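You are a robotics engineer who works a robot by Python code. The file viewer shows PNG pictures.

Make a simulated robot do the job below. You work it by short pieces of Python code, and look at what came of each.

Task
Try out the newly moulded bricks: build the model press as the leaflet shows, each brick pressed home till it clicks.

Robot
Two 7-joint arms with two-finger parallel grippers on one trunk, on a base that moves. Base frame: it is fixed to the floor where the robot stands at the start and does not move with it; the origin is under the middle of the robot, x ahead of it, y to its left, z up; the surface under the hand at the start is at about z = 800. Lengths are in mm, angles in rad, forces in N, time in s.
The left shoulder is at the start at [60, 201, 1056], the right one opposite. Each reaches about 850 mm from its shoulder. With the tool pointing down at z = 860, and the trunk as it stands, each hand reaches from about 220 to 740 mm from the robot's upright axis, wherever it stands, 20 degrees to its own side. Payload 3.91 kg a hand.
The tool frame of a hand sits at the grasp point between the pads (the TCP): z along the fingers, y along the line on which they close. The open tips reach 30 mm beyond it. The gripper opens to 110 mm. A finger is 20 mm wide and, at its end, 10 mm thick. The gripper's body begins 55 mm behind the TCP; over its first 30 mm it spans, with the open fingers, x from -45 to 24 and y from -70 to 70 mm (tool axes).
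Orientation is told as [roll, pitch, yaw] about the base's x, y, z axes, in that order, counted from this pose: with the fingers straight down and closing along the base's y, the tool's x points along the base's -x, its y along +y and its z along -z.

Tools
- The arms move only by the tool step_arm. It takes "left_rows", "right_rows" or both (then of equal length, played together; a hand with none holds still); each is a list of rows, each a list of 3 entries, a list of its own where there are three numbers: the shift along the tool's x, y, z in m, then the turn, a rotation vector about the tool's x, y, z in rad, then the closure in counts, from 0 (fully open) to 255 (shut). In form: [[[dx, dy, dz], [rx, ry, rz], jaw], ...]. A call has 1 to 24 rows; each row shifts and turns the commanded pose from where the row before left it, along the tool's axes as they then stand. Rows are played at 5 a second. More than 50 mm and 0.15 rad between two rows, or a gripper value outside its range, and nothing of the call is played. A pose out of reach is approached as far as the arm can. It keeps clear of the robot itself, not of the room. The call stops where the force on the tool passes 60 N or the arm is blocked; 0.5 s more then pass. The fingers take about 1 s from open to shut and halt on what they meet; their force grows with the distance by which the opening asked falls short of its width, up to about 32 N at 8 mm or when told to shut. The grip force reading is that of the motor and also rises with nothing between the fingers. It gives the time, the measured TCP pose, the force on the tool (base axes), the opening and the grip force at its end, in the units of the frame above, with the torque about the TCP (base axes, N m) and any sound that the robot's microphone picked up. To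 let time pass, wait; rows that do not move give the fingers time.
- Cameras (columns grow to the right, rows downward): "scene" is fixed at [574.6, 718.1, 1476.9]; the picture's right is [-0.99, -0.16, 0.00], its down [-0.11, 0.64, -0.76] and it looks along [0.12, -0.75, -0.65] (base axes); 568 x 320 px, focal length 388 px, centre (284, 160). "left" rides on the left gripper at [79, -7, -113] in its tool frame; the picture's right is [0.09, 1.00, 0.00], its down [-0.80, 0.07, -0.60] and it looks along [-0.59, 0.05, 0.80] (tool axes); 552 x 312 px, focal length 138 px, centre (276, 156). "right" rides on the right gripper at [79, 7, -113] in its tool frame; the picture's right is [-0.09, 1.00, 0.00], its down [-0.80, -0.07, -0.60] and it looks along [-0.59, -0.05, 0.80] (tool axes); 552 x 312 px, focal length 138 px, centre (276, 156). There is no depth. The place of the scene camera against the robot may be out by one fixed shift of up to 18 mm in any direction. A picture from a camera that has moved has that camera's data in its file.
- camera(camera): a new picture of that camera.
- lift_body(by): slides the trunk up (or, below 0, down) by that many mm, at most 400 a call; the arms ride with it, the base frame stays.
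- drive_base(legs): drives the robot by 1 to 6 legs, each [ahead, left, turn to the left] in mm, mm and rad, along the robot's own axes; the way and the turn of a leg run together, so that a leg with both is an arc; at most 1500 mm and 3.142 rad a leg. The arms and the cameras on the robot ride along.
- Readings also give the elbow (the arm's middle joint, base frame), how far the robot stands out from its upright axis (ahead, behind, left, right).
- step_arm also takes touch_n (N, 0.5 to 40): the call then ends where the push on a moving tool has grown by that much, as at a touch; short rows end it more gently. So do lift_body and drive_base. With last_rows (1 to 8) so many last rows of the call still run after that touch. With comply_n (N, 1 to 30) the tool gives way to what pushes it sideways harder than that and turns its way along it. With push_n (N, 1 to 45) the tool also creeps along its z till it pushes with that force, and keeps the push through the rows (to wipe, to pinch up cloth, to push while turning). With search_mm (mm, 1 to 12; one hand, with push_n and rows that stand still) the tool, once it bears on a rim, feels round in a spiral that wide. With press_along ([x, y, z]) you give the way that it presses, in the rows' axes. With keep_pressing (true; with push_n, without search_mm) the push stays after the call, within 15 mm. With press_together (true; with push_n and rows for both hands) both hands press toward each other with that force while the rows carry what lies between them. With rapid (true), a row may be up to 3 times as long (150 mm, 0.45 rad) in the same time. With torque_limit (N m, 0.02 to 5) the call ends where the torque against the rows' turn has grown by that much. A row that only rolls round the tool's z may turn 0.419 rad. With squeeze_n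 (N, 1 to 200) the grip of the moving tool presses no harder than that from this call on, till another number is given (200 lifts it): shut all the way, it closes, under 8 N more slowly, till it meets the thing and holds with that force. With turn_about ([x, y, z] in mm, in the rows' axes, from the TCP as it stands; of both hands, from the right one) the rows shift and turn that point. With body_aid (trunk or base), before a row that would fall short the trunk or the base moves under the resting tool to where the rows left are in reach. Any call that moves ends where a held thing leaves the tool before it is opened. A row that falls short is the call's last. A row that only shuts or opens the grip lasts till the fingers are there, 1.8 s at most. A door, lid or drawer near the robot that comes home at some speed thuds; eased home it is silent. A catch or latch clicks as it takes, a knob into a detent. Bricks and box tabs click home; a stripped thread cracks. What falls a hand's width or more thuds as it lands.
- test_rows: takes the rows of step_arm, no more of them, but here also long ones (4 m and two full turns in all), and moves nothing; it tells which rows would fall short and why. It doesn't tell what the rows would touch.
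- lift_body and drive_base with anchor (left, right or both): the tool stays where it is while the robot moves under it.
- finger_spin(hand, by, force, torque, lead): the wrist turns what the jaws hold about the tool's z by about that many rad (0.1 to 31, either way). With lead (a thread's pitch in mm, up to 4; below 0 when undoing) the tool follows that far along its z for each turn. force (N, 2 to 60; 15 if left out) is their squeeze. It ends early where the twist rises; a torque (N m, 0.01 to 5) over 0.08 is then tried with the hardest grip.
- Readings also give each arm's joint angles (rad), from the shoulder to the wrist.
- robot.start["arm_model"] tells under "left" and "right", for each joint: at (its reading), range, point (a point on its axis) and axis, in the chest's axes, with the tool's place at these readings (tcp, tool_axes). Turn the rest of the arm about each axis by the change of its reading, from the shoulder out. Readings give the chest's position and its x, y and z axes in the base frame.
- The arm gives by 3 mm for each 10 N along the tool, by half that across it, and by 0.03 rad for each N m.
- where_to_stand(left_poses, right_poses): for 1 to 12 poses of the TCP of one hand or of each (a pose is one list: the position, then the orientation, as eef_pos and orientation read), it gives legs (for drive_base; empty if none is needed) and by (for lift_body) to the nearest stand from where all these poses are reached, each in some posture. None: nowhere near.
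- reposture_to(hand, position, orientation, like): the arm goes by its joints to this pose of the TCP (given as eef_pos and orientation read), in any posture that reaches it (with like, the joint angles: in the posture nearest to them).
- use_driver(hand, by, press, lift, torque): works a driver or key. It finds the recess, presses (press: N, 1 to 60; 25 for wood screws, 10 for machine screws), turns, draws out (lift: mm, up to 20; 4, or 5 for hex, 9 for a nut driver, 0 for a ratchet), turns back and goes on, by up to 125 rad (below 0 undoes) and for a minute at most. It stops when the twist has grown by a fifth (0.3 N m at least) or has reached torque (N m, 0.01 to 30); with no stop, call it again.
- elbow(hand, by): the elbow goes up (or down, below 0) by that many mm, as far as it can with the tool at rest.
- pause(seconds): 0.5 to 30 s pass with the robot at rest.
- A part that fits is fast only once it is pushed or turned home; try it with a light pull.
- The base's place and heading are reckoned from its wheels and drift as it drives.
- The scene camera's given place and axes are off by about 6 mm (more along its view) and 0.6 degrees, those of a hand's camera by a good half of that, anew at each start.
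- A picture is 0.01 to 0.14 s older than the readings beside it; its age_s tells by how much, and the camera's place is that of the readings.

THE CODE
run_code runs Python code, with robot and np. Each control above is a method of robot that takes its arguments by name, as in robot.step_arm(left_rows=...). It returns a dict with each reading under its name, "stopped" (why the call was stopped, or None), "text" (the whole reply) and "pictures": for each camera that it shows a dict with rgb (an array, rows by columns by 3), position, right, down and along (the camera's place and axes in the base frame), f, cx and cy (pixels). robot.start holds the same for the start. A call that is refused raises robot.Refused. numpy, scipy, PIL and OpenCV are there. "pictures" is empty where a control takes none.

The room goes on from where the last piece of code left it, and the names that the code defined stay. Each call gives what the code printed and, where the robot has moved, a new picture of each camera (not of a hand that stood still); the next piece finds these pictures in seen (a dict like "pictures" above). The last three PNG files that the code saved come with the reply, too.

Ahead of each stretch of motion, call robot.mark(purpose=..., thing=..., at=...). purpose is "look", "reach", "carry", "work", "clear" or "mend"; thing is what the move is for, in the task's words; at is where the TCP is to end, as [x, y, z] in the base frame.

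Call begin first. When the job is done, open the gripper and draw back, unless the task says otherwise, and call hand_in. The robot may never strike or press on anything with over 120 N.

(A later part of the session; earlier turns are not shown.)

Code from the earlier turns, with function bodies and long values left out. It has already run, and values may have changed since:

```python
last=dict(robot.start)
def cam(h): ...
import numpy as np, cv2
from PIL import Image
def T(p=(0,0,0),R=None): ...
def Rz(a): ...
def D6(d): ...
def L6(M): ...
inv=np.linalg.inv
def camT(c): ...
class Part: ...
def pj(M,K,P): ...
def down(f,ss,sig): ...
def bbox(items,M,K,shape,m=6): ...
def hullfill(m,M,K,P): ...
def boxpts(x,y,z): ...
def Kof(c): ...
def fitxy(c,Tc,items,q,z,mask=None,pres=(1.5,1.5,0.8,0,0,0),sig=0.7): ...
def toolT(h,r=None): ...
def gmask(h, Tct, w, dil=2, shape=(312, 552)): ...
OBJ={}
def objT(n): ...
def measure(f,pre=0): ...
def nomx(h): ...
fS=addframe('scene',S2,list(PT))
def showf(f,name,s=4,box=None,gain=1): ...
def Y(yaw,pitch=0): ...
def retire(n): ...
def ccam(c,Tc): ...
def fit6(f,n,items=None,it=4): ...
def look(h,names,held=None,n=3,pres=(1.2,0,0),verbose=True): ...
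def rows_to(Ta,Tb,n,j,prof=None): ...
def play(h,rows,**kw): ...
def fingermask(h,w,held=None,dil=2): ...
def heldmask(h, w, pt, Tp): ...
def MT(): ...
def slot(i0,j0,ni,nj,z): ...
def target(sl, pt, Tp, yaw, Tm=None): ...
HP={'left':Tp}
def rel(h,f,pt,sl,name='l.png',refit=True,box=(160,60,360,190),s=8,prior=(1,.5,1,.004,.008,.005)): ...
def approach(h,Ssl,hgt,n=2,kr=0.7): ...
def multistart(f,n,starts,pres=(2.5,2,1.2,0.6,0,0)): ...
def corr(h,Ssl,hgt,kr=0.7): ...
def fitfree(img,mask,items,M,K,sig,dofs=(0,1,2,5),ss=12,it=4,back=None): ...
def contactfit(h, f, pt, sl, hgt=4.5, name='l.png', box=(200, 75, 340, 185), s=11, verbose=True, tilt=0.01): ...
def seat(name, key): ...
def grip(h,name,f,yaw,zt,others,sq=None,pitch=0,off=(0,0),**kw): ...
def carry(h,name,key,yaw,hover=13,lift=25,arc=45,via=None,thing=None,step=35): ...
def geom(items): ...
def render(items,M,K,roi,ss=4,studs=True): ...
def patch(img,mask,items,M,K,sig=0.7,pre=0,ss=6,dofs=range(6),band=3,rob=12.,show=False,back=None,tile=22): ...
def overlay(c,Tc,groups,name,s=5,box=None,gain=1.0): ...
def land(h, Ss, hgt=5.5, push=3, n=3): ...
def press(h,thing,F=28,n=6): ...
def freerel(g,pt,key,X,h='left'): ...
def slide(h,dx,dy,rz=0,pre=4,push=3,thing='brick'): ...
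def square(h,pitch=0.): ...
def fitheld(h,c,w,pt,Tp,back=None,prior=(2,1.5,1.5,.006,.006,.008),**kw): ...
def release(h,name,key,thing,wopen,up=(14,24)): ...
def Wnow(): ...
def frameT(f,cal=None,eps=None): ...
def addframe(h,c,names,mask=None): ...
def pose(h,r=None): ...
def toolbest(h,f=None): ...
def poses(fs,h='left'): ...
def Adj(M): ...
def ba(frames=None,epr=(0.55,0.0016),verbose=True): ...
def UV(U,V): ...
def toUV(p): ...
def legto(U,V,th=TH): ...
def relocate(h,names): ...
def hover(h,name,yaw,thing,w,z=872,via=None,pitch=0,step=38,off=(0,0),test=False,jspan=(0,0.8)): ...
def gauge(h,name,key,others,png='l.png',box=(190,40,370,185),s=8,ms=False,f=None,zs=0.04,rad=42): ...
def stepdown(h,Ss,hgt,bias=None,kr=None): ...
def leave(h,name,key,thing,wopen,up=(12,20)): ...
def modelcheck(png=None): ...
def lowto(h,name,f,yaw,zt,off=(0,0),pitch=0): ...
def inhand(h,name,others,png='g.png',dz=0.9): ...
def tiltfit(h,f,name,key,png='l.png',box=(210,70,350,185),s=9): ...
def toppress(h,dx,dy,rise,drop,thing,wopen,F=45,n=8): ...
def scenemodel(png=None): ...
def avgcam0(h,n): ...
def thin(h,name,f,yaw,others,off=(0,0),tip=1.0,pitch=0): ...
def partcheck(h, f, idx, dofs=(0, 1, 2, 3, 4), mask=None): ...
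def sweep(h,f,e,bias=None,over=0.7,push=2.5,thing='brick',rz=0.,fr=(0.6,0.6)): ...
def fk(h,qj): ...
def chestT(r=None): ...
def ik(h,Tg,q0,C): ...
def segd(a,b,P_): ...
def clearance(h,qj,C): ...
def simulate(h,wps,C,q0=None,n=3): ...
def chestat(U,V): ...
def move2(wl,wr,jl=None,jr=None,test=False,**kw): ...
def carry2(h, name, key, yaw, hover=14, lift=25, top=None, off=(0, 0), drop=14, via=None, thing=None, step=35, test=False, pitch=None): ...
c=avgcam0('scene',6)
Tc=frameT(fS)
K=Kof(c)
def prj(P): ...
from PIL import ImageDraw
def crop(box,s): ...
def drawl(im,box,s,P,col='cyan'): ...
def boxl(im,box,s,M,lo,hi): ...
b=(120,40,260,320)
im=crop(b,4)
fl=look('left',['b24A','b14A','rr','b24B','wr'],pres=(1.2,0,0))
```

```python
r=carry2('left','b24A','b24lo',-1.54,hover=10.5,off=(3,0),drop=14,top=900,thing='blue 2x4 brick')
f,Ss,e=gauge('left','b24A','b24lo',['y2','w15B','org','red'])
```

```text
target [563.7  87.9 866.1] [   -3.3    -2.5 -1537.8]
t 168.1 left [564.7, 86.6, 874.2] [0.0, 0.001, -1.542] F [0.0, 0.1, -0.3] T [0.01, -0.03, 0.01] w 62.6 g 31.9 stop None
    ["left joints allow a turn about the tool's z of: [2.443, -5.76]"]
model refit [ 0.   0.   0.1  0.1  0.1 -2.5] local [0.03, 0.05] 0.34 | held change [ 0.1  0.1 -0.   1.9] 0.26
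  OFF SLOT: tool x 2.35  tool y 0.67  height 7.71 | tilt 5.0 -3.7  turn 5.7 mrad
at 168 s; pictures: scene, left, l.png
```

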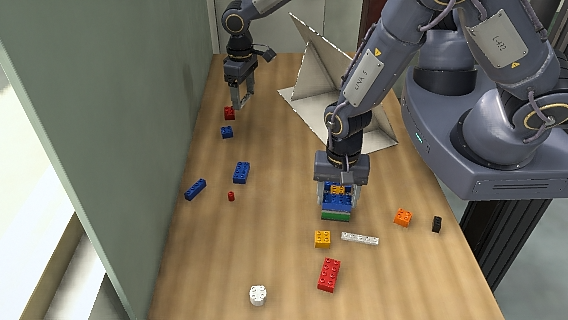

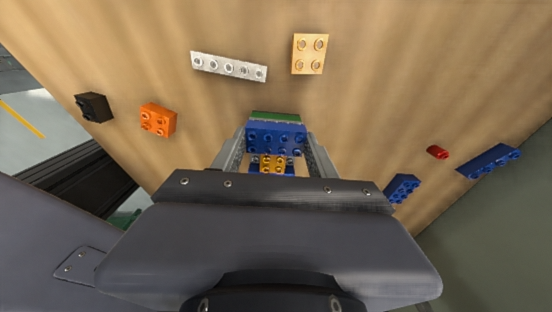

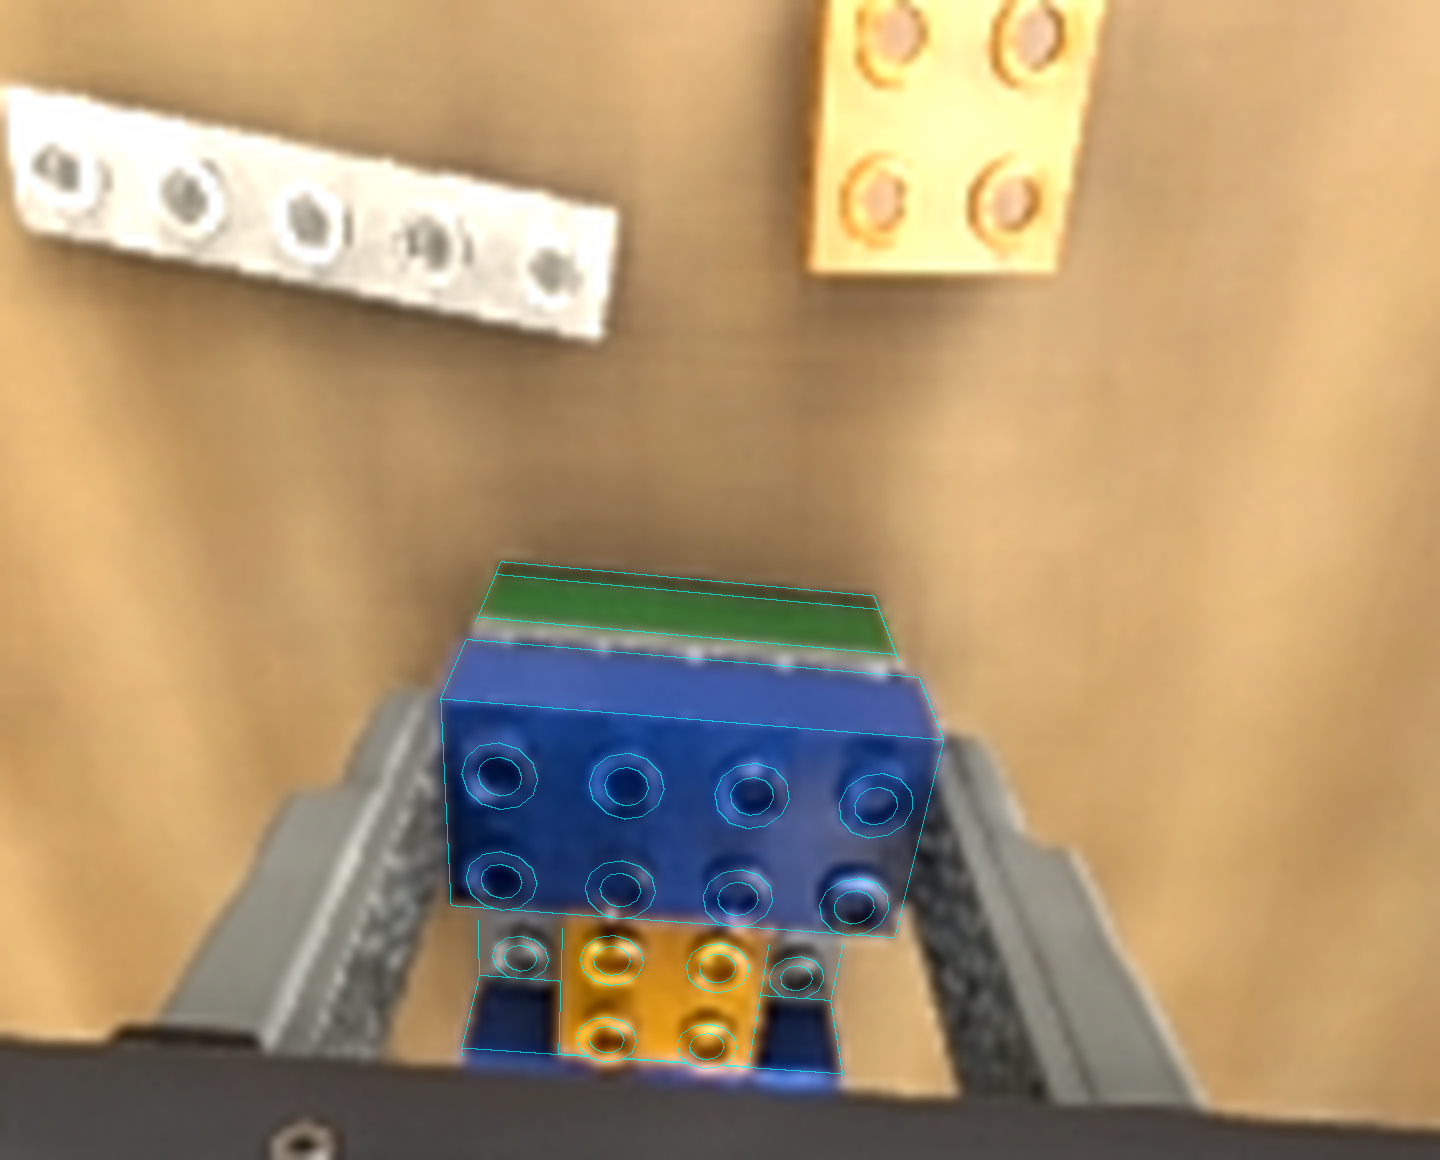

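```python
r=sweep('left',f,e,thing='blue 2x4 brick',over=0.5,fr=(0.6,0.7),rz=0.003)
f,Ss,e=gauge('left','b24A','b24lo',['y2','w15B','org','red'],png=None)
```

```text
t 169.9 left [563.8, 85.1, 870.4] [0.0, 0.003, -1.542] F [-0.7, 0.2, 1.5] T [0.01, 0.02, 0.02] w 62.6 g 32.3 stop None
    ["left joints allow a turn about the tool's z of: [2.443, -5.76]"]
model refit [ 0.3 -0.  -0.   0.2  0.8  0.5] local [0.02, -0.02] 0.34 | held change [ 0.  -0.1 -0.   1.8] 0.24
  OFF SLOT: tool x -0.32  tool y 0.31  height 3.44 | tilt 6.6 -2.7  turn 5.7 mrad
at 170 s; pictures: scene, left
```

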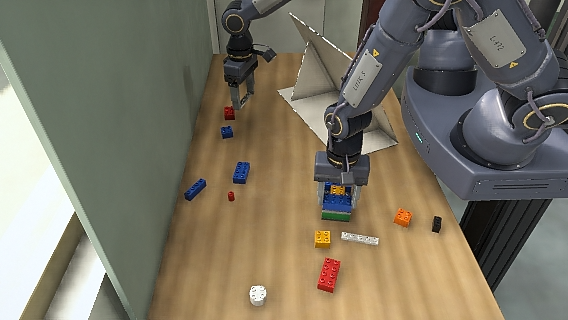

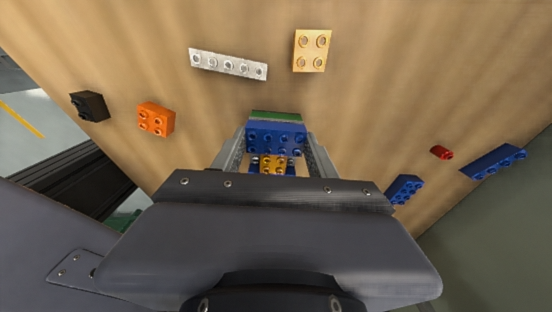

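```python
r=press('left','blue 2x4 brick',34,6)
f,Ss,e=gauge('left','b24A','b24lo',['y2','w15B','org','red'],zs=0.5)
```

```text
t 171.3 left [564.8, 82.9, 866.7] [0.0, 0.003, -1.542] F [-2.3, 5.1, 33.0] T [-0.01, 0.22, -0.05] w 62.6 g 31.7 stop None
    ["left joints allow a turn about the tool's z of: [2.443, -5.76]", 'heard: click']
mean [-2.17, 4.19, 25.01]
model refit [ 0.3 -0.  -0.   0.4  0.8  3.4] local [0.03, -0.0] 0.27 | held change [-0.  -0.2 -0.3 -1.4] 0.26
  OFF SLOT: tool x -0.57  tool y 0.19  height -0.55 | tilt 4.9 -1.4  turn 0.8 mrad
at 171 s; pictures: scene, left, l.png
```

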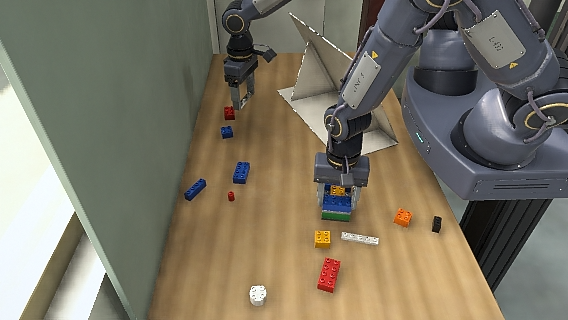

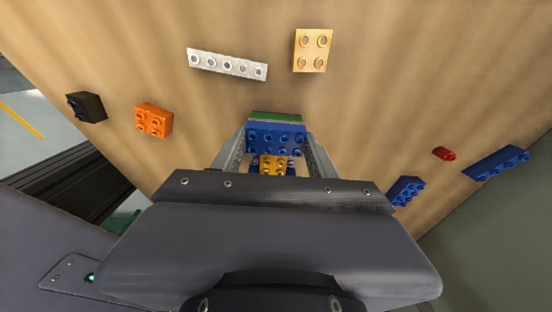

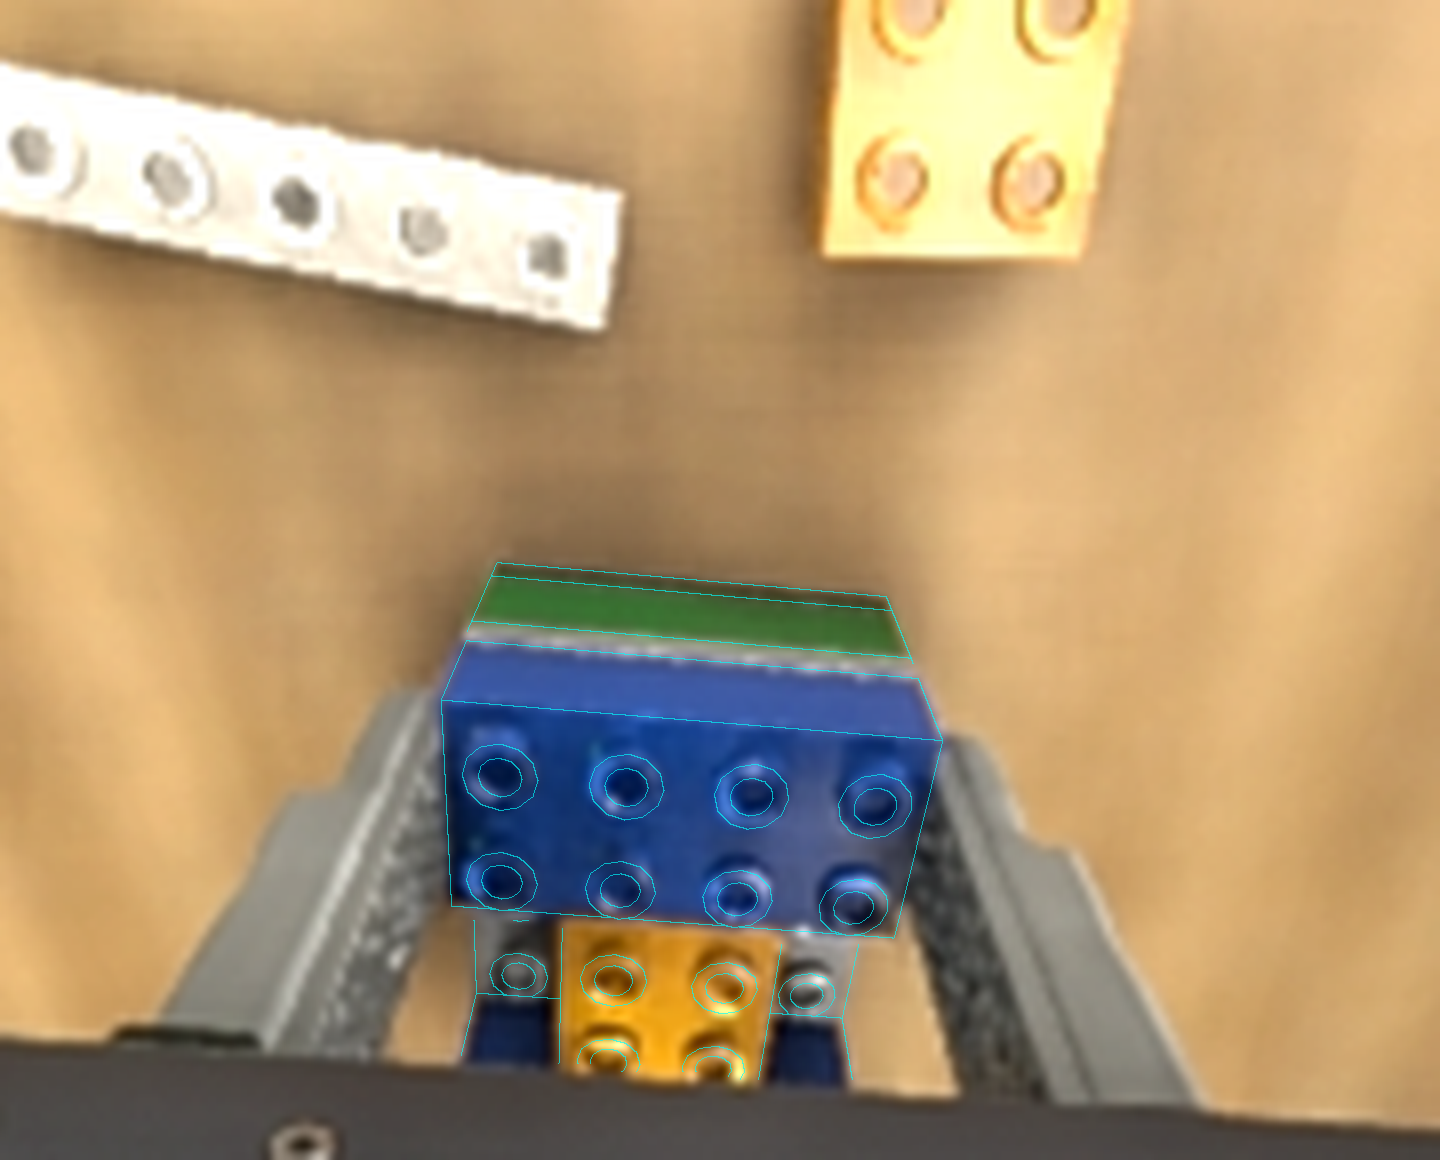

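```python
r=leave('left','b24A','b24lo','blue 2x4 brick',76,up=(12,14))
r=hover('left','y2',OBJ['y2']['q'][2]+np.pi/2,'yellow 2x2 brick',47,z=868,via=[((577,135,893),Y(-1.5))],jspan=(0.2,0.9))
fl=look('left',['y2','w15B','red','org','wr'],pres=(1.2,0,0))
showf(fl,'l.png',3,(60,0,500,220))
print({k:OBJ[k]['q'].round(2).tolist() for k in ['y2','w15B','red']})
```

```text
t 172.9 left [564.3, 82.9, 895.0] [0.0, 0.001, -1.541] F [-0.3, -0.1, 0.2] T [0.01, 0.0, 0.01] w 75.6 g 0.1 stop None
    ["left joints allow a turn about the tool's z of: [2.443, -5.76]"]
t 174.1 left [587.4, 162.7, 867.8] [-0.003, 0.005, -1.471] F [0.5, 0.3, 1.1] T [-0.04, 0.04, -0.01] w 46.5 g 0.1 stop None
    ["left joints allow a turn about the tool's z of: [2.094, -5.76]"]
cal [ 1.   1.8  1.4  1.  -0.1 -1.2] [ 2.7 -1.1  2.  -1.9  4.6 -6. ] TZ 799.72 drift [ 0.4  1.1  0.1 -0.6 -0.1  5.8] chi2 3.7 39.0
eps [ 0.1 -0.9 -0.4  1.3 -0.6 -0.2] {'y2': 0.4, 'w15B': 0.54, 'red': 0.35, 'org': 0.27}
{'y2': [587.31, 169.62, -3.03], 'w15B': [506.29, 148.56, 3.09], 'red': [565.77, 256.19, 1.41]}
at 174 s; pictures: scene, left, l.png
```

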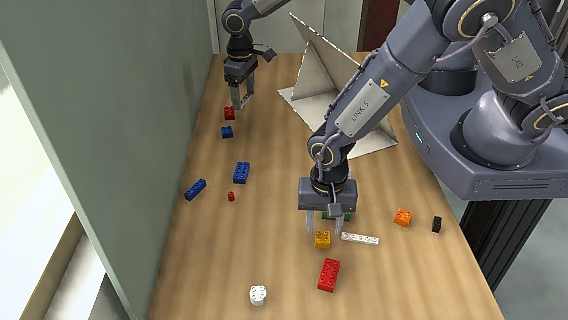

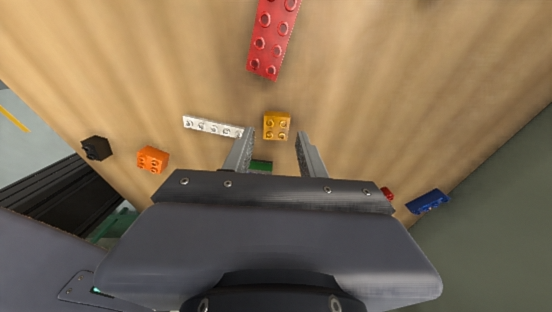

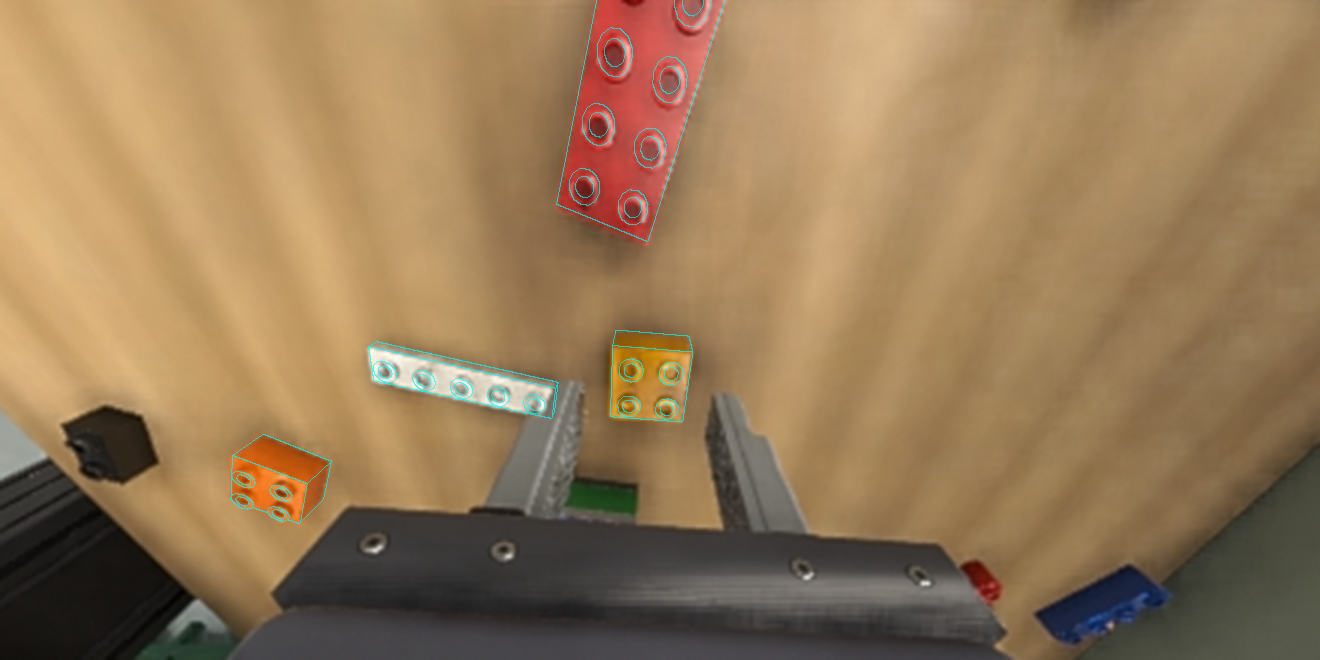

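```python
robot.mark(purpose='reach',thing='yellow 2x2 brick',at=[587,170,836])
g=grip('left','y2',fl,OBJ['y2']['q'][2]+np.pi/2,36.5,['w15B','red','org'])
assert 28<last['left_width']<33
r=carry2('left','y2','y2',-1.54,hover=11,lift=45,drop=0,via=[((580,140,901),Y(-1.49)),((568,80,902),Y(-1.53))],thing='yellow 2x2 brick',step=30)
f,Ss,e=gauge('left','y2','y2',['w15B','org','red'])
```

```text
t 176.0 left [589.5, 167.0, 836.1] [0.003, -0.007, -1.466] F [0.1, 0.0, 0.2] T [0.0, 0.0, -0.03] w 30.2 g 32.1 stop None
    ["left joints allow a turn about the tool's z of: [2.269, -5.76]"]
held y2 in tool [-2.4, 0.62, 35.34] turn -1.571 cost 0.30 tool z 835.9 | free fit [-3.42, 0.65, 37.04] sd z 0.51
target [564.2  57.8 886.2] [    3.5    -6.8 -1537.8]
t 177.9 left [563.5, 51.6, 898.9] [0.0, -0.004, -1.539] F [0.1, 0.5, -0.8] T [0.01, 0.0, 0.01] w 30.2 g 32.0 stop None
    ["left joints allow a turn about the tool's z of: [2.443, -5.585]"]
model refit [-1.2 -0.   0.3  0.5 -0.2 -0.1] local [-0.03, -0.01] 0.31 | held change [ 0.1  0.2  0.  12.4] 0.33
  OFF SLOT: tool x -0.48  tool y -2.52  height 12.47 | tilt -4.2 -5.0  turn 16.2 mrad
at 178 s; pictures: scene, left, g.png, l.png
```

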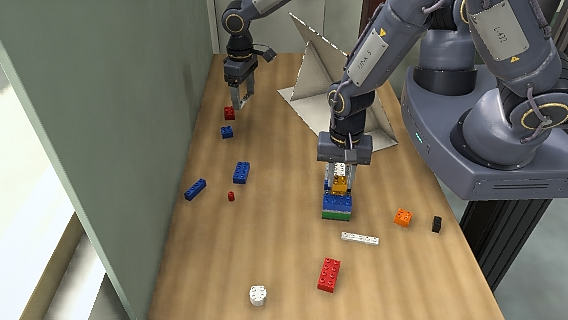

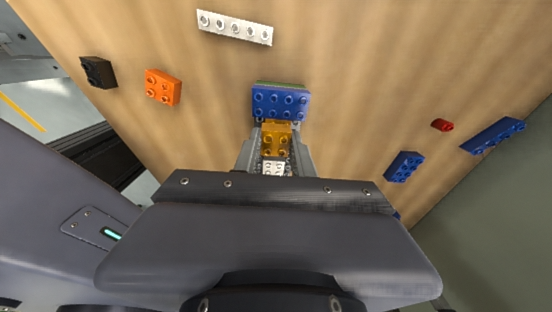

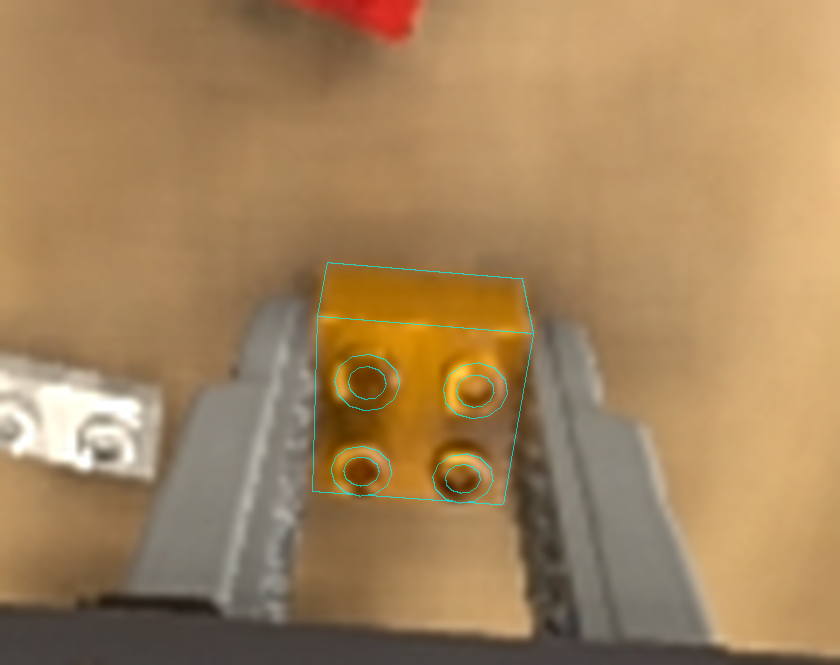

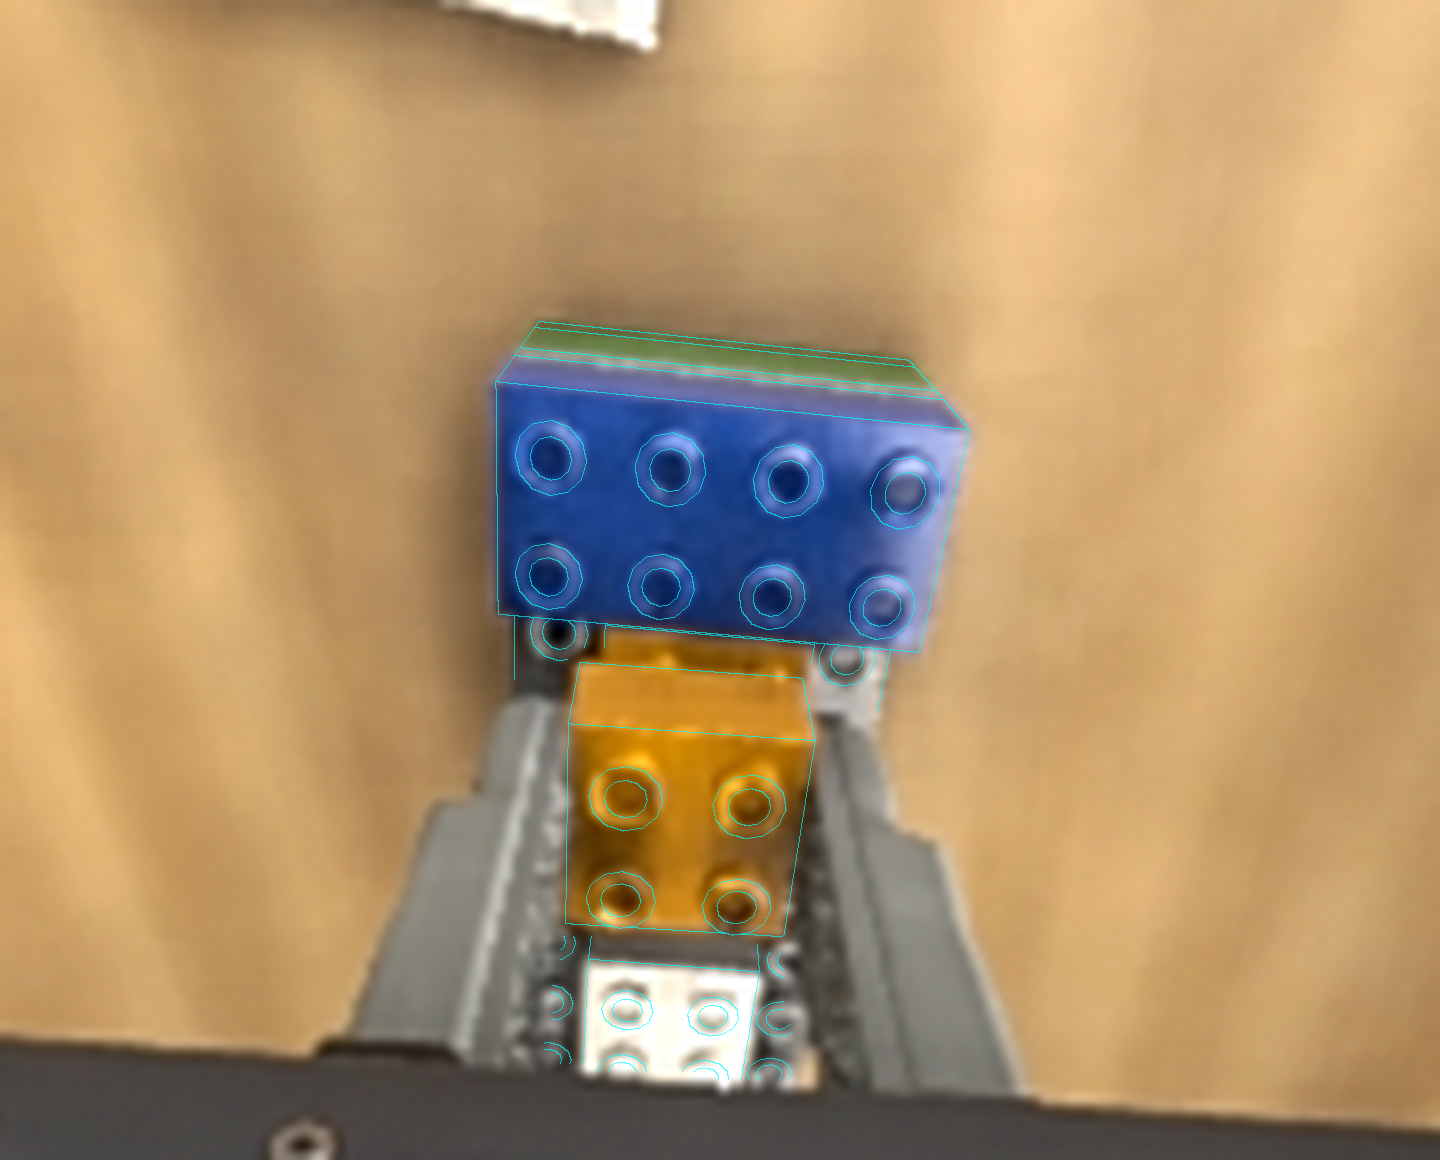

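```python
def square(h,keep=0.3):
    X=HP[h]; a=np.arctan2(X[1,0],X[0,0]); k=np.round(a/(np.pi/2)); HP[h]=T(X[:3,3],Rz((k*np.pi/2-a)*(1-keep))@X[:3,:3])
square('left')
r=stepdown('left',Ss,7)
f,Ss,e=gauge('left','y2','y2',['w15B','org','red'],png=None)
```

```text
t 178.5 left [566.7, 51.9, 893.6] [0.006, -0.002, -1.547] F [-0.2, 0.2, 0.2] T [0.01, 0.01, -0.01] w 30.2 g 32.0 stop None
    ["left joints allow a turn about the tool's z of: [2.443, -5.585]"]
model refit [-0.4  0.1  0.3  0.5  0.2  0.7] local [0.0, -0.01] 0.25 | held change [-0.1  0.1 -0.   7.3] 0.37
  OFF SLOT: tool x -0.83  tool y 1.95  height 6.53 | tilt -5.8 4.0  turn 5.5 mrad
at 179 s; pictures: scene, left
```

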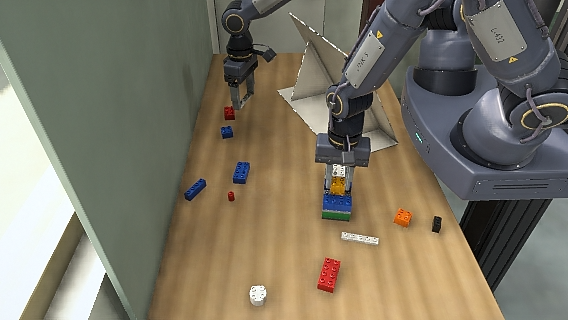

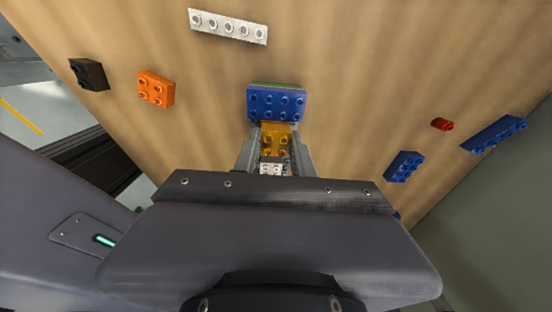

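```python
r=sweep('left',f,e,thing='yellow 2x2 brick',over=0.5,fr=(0.55,0.55))
square('left')
f,Ss,e=gauge('left','y2','y2',['w15B','org','red'],png=None)
```

```text
t 180.1 left [563.2, 52.4, 890.4] [0.006, -0.003, -1.547] F [0.4, -0.3, 2.5] T [0.0, -0.06, 0.01] w 30.2 g 32.1 stop None
    ["left joints allow a turn about the tool's z of: [2.443, -5.585]"]
model refit [ 0.1  0.3  0.3  0.3 -0.  -1.7] local [-0.0, 0.01] 0.26 | held change [-0.1 -0.1 -0.  12.6] 0.38
  OFF SLOT: tool x -0.24  tool y 0.33  height 3.56 | tilt -5.0 3.2  turn 14.2 mrad
at 180 s; pictures: scene, left
```

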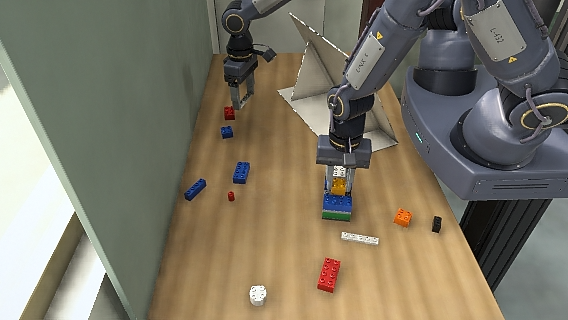

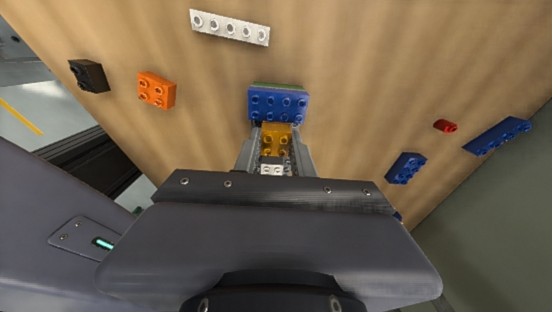

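```python
r=press('left','yellow 2x2 brick',25,6)
f,Ss,e=gauge('left','y2','y2',['w15B','org','red'],zs=0.5,png=None)
```

```text
t 181.5 left [563.5, 51.1, 886.4] [0.006, -0.003, -1.547] F [-1.4, 1.1, 24.9] T [-0.05, 0.11, -0.01] w 30.2 g 32.1 stop None
    ["left joints allow a turn about the tool's z of: [2.443, -5.585]", 'heard: click']
mean [-0.38, 0.72, 19.07]
model refit [ 0.2  0.2  0.2  0.5  0.4 -0.3] local [0.01, -0.0] 0.25 | held change [-0.  -0.2 -0.2 -2.8] 0.42
  OFF SLOT: tool x -0.08  tool y 0.28  height -0.32 | tilt -3.5 2.8  turn 10.7 mrad
at 182 s; pictures: scene, left
```

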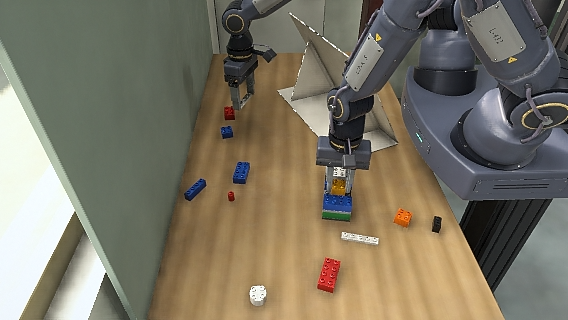

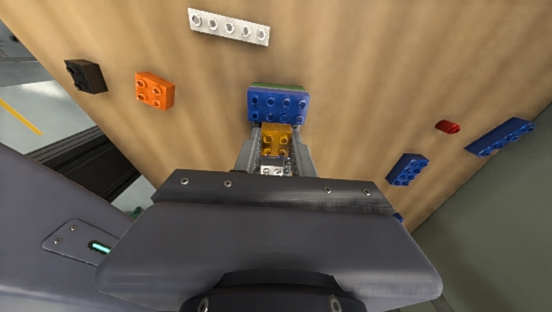

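```python
r=leave('left','y2','y2','yellow 2x2 brick',44,up=(12,14))
r=hover('left','red',OBJ['red']['q'][2]-np.pi,'red 2x4 brick',48,z=868,via=[((565,150,908),Y(-1.63))],off=(-8,0))
fl=look('left',['red','w15B','wr'],pres=(1.2,0,0))
showf(fl,'l.png',3,(60,0,500,220))
print({k:OBJ[k]['q'].round(2).tolist() for k in ['w15B','red']})
```

```text
t 183.1 left [563.4, 52.5, 916.9] [0.006, -0.003, -1.547] F [-0.8, 0.2, -0.4] T [-0.02, -0.03, -0.01] w 44.5 g 0.1 stop None
    ["left joints allow a turn about the tool's z of: [2.443, -5.585]"]
t 185.2 left [566.9, 244.2, 867.4] [-0.003, 0.001, -1.734] F [1.4, -0.5, 0.5] T [0.03, 0.02, 0.02] w 47.3 g 0.0 stop None
    ["left joints allow a turn about the tool's z of: [1.571, -6.283]"]
cal [ 1.   1.8  1.4  1.2 -0.  -1.4] [ 2.7 -1.   2.  -2.1  4.8 -6.2] TZ 799.72 drift [ 0.2  1.6  0.1 -0.3 -0.1  5.7] chi2 3.7 39.0
eps [-0.2 -0.2 -0.5  1.  -0.6  0.2] {'red': 0.28, 'wr': 0.92}
{'w15B': [506.24, 148.56, 3.09], 'red': [565.69, 256.19, 1.41]}
at 185 s; pictures: scene, left, l.png
```

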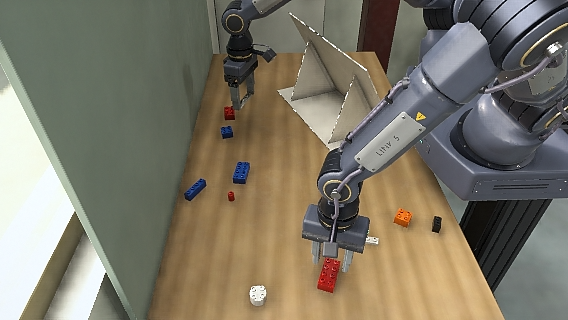

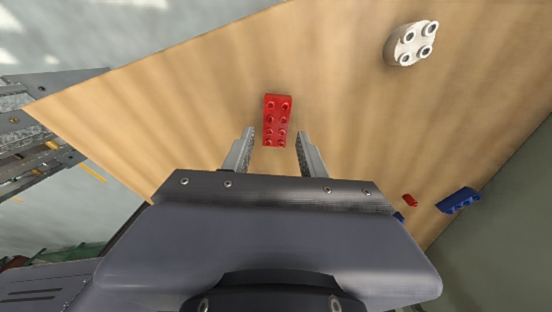

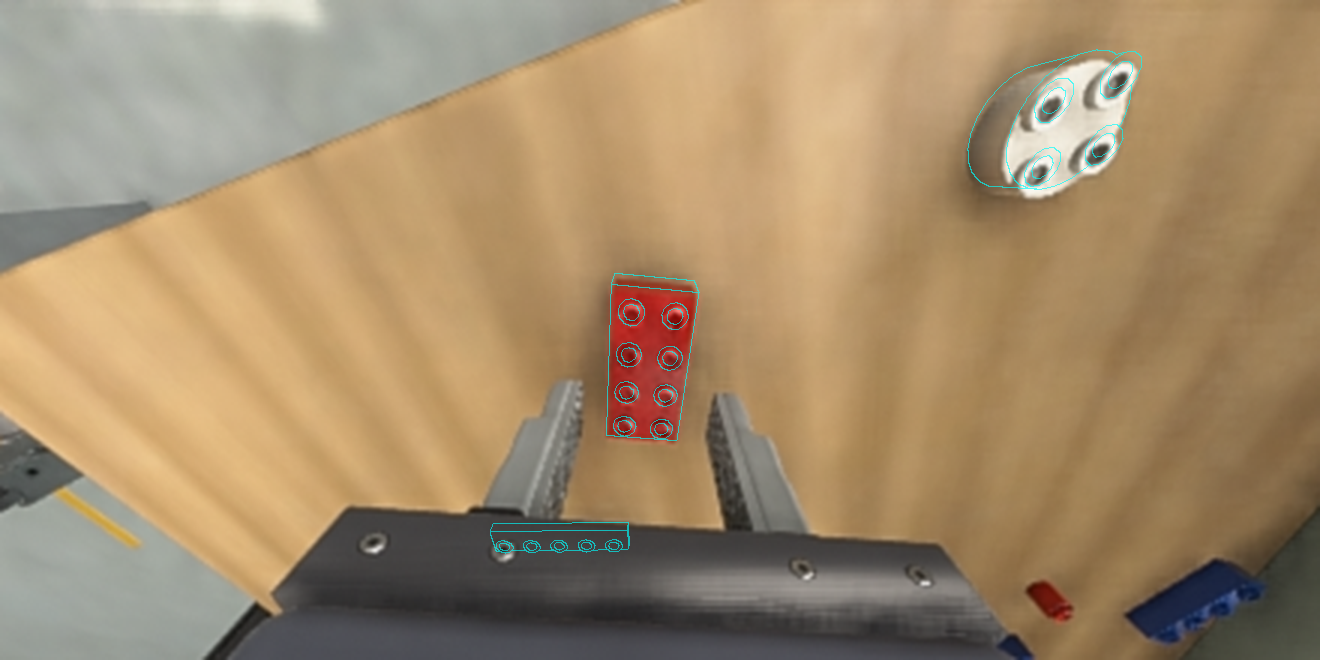

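```python
FWR=fl
robot.mark(purpose='reach',thing='red 2x4 brick',at=[565,248,836])
g=grip('left','red',fl,OBJ['red']['q'][2]-np.pi,36.5,['wr'],off=(-7,0))
assert 28<last['left_width']<33
carry2('left','red','red',-1.54,hover=11,lift=35,drop=12,via=[((566,170,912),Y(-1.66)),((567,50,926),Y(-1.56))],test=True)
```

```text
t 187.1 left [566.4, 245.7, 837.5] [-0.003, -0.002, -1.728] F [-0.4, 0.3, 0.9] T [0.06, 0.0, -0.03] w 30.2 g 31.7 stop None
    ["left joints allow a turn about the tool's z of: [1.745, -6.283]"]
held red in tool [6.82, 0.48, 35.74] turn -0.006 cost 0.22 tool z 836.3 | free fit [6.37, 0.53, 36.66] sd z 0.19
target [566.3 -16.8 886.7] [   -3.     -1.9 -1544.4]
[565. 251. 873.] err 0.0 stand upper 287, wall body 260, elbow [ 404.  273. 1343.] [0.49, 0.73, 0.12, 1.88, -0.84, 0.55, -1.59]
[566. 170. 912.] err 0.0 stand wrist 254, wall body 273, elbow [ 409.  229. 1380.] [0.26, 0.64, 0.11, 2.03, -0.83, 0.57, -1.3]
[567.  50. 926.] err 0.0 stand wrist 136, wall body 294, elbow [ 443.  161. 1395.] [-0.1, 0.69, 0.09, 2.11, -0.82, 0.56, -0.83]
[566. -17. 910.] err 0.1 stand wrist 71, wall body 308, elbow [ 475.  111. 1384.] [-0.29, 0.82, 0.08, 2.08, -0.84, 0.53, -0.61]
[566. -17. 898.] err 0.3 stand wrist 71, wall body 308, elbow [ 483.  106. 1377.] [-0.3, 0.85, 0.05, 2.07, -0.86, 0.49, -0.59]
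11 every row is in reach
at 187 s; pictures: scene, left, g.png
```

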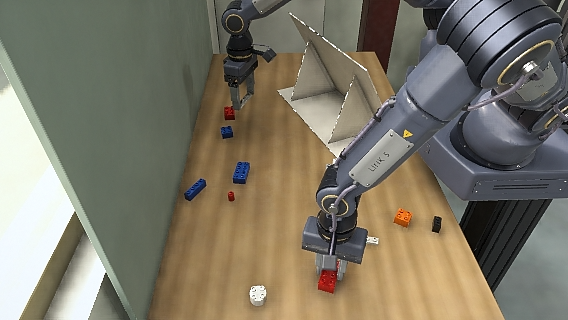

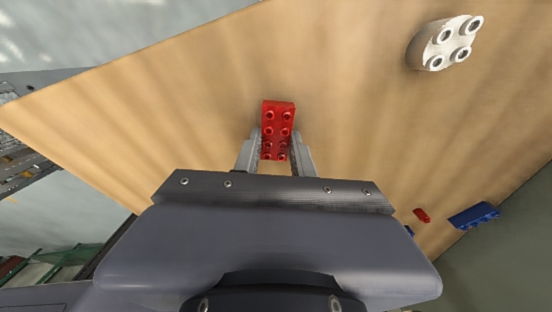

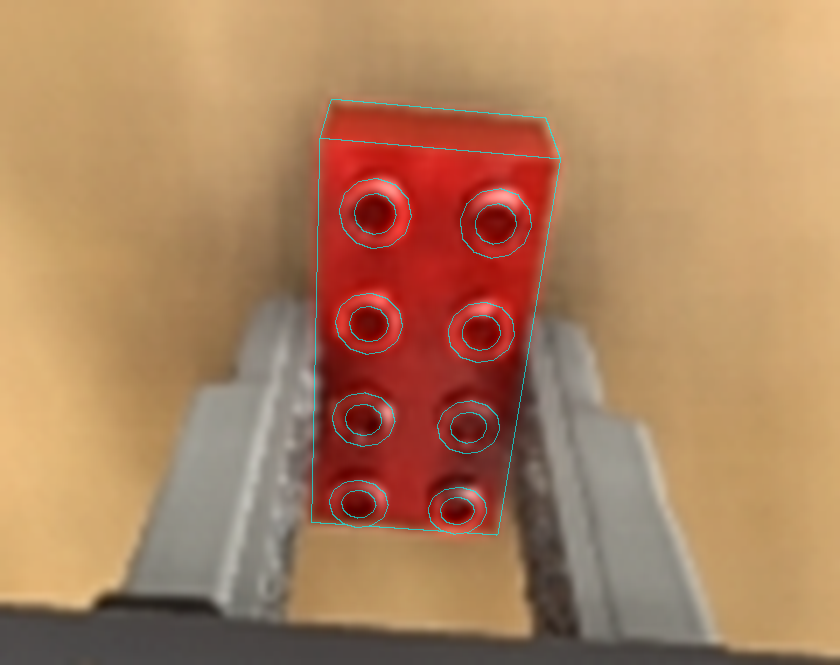

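```python
GWR=g
r=carry2('left','red','red',-1.54,hover=10,lift=35,drop=18,via=[((566,170,914),Y(-1.66)),((567,50,927),Y(-1.56))],thing='red 2x4 brick')
square('left')
f,Ss,e=gauge('left','red','red',['w15B','org','b24B'])
```

```text
target [566.3 -16.8 886.7] [   -3.     -1.9 -1544.4]
t 189.8 left [563.4, -20.9, 896.9] [0.001, -0.002, -1.551] F [-0.2, -0.7, 0.9] T [0.02, -0.01, -0.02] w 30.2 g 32.0 stop None
    ["left joints allow a turn about the tool's z of: [2.793, -5.411]"]
model refit [ 0.6 -0.1  0.   0.   1.9  1.3] local [0.08, -0.03] 0.37 | held change [ 0.1 -0.  -0.   5.3] 0.3
  OFF SLOT: tool x 0.71  tool y -2.26  height 10.05 | tilt -3.0 0.0  turn -3.8 mrad
at 190 s; pictures: scene, left, l.png
```

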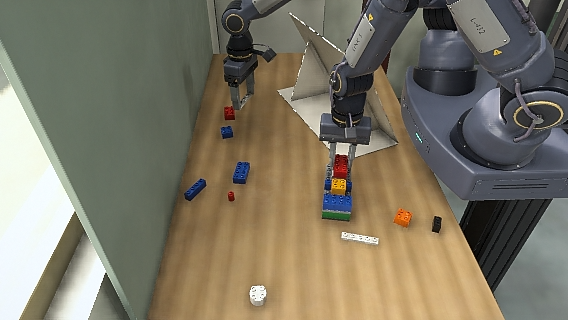

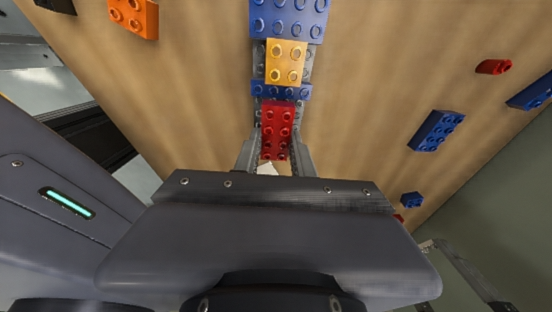

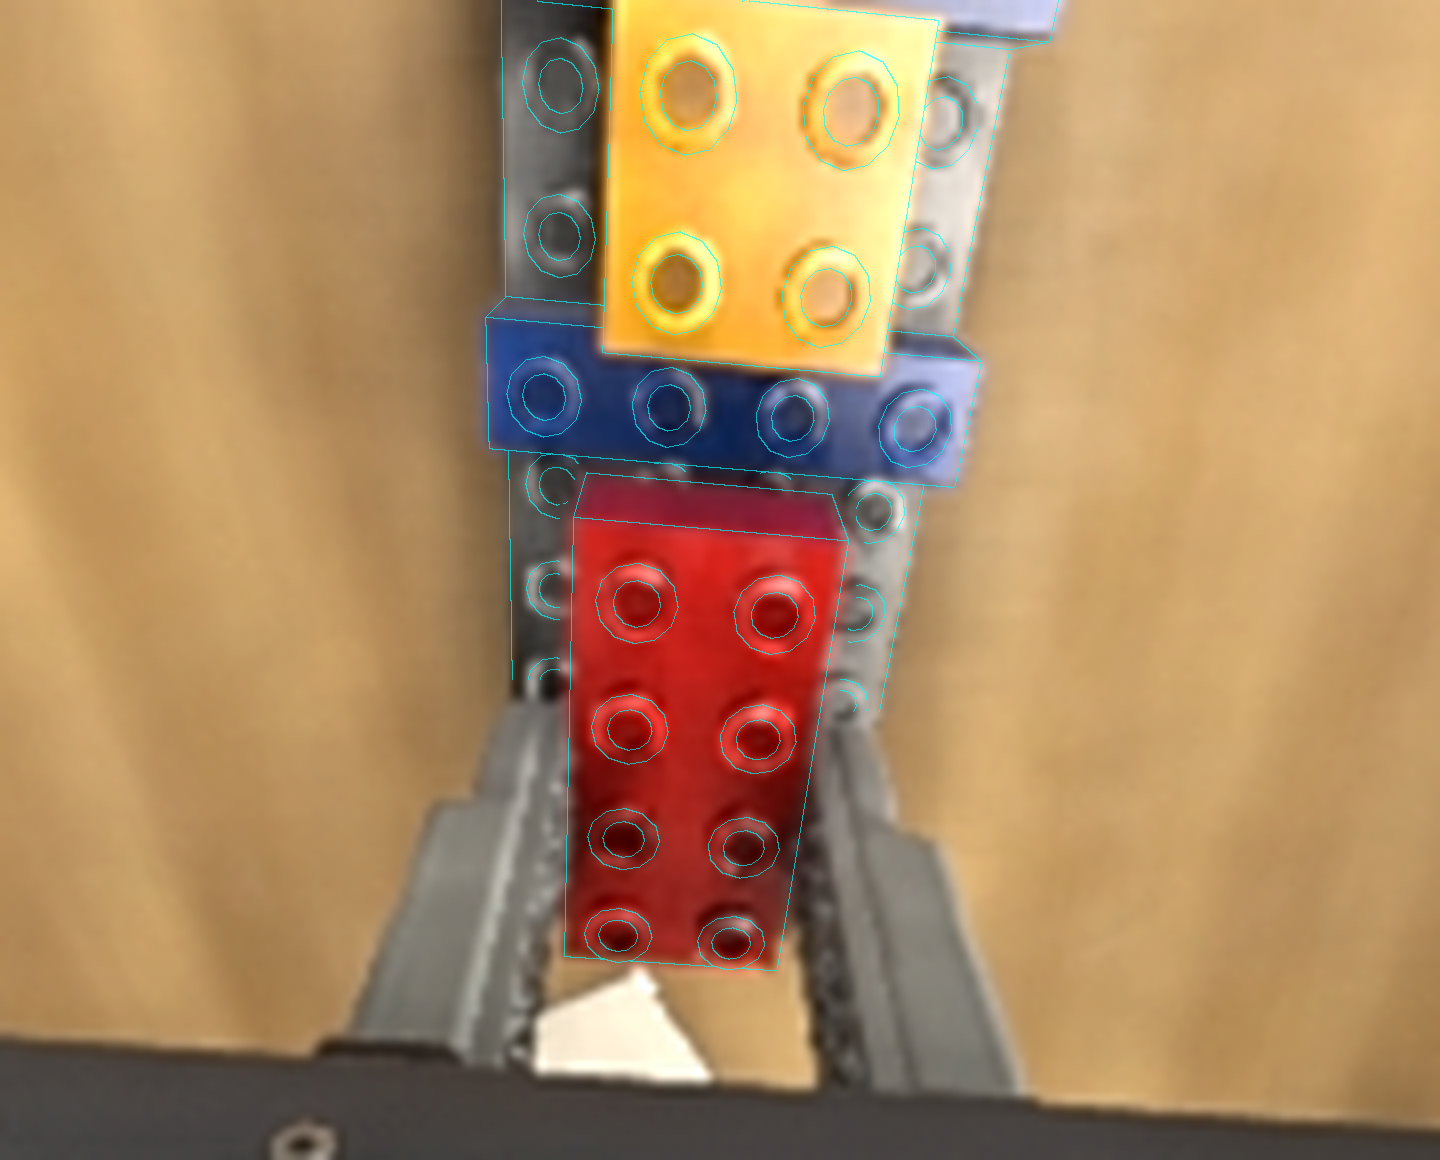

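```python
r=sweep('left',f,e,thing='red 2x4 brick',over=0.4,fr=(0.6,0.4))
square('left')
f,Ss,e=gauge('left','red','red',['w15B','org','b24B'],png=None)
```

```text
t 191.7 left [566.9, -20.8, 890.6] [0.0, -0.002, -1.551] F [-0.7, 0.1, 2.0] T [0.04, 0.04, 0.0] w 30.2 g 31.8 stop None
    ["left joints allow a turn about the tool's z of: [2.793, -5.411]"]
model refit [ 0.2 -0.4  0.8 -0.9  0.2 -5. ] local [-0.12, 0.01] 0.34 | held change [ 0.   0.1 -0.   4.4] 0.29
  OFF SLOT: tool x 0.30  tool y 0.13  height 3.64 | tilt -2.2 -0.4  turn 3.6 mrad
at 192 s; pictures: scene, left
```

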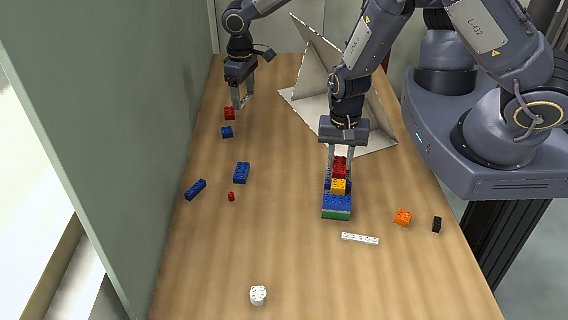

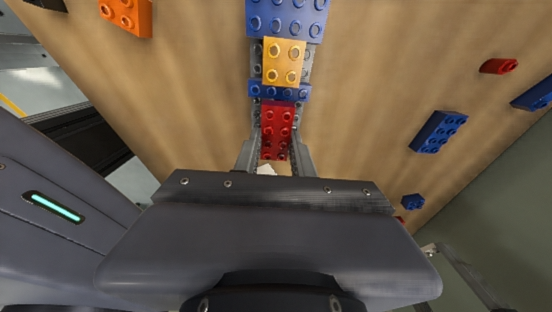

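```python
r=press('left','red 2x4 brick',31,6)
f,Ss,e=gauge('left','red','red',['w15B','org','b24B'],zs=0.5,png=None)
X=tiltfit('left',f,'red','red')
```

```text
t 193.2 left [566.1, -21.5, 886.9] [0.001, -0.002, -1.551] F [-2.6, 1.9, 29.1] T [0.05, 0.07, 0.02] w 30.2 g 32.0 stop None
    ["left joints allow a turn about the tool's z of: [2.793, -5.411]", 'heard: click']
mean [-1.67, 2.14, 23.74]
model refit [ 0.1 -0.1  1.1 -0.6 -0.5 -5.7] local [-0.17, 0.03] 0.29 | held change [-0.  -0.  -0.  -0.1] 0.28
  OFF SLOT: tool x 0.31  tool y 0.27  height -0.15 | tilt -5.3 -0.4  turn 5.5 mrad
free fit off slot [-0.4  0.  -0.8  8.5 16.2  4.4] sd [0.2 0.2 0.2 6.6 4.1 2.1] 0.27
  corner at tool [-26.  16.] gap -0.41  corner at tool [-26. -16.] gap -0.14  corner at tool [38. 16.] gap -1.45  corner at tool [ 38. -16.] gap -1.18
at 193 s; pictures: scene, left, l.png
```

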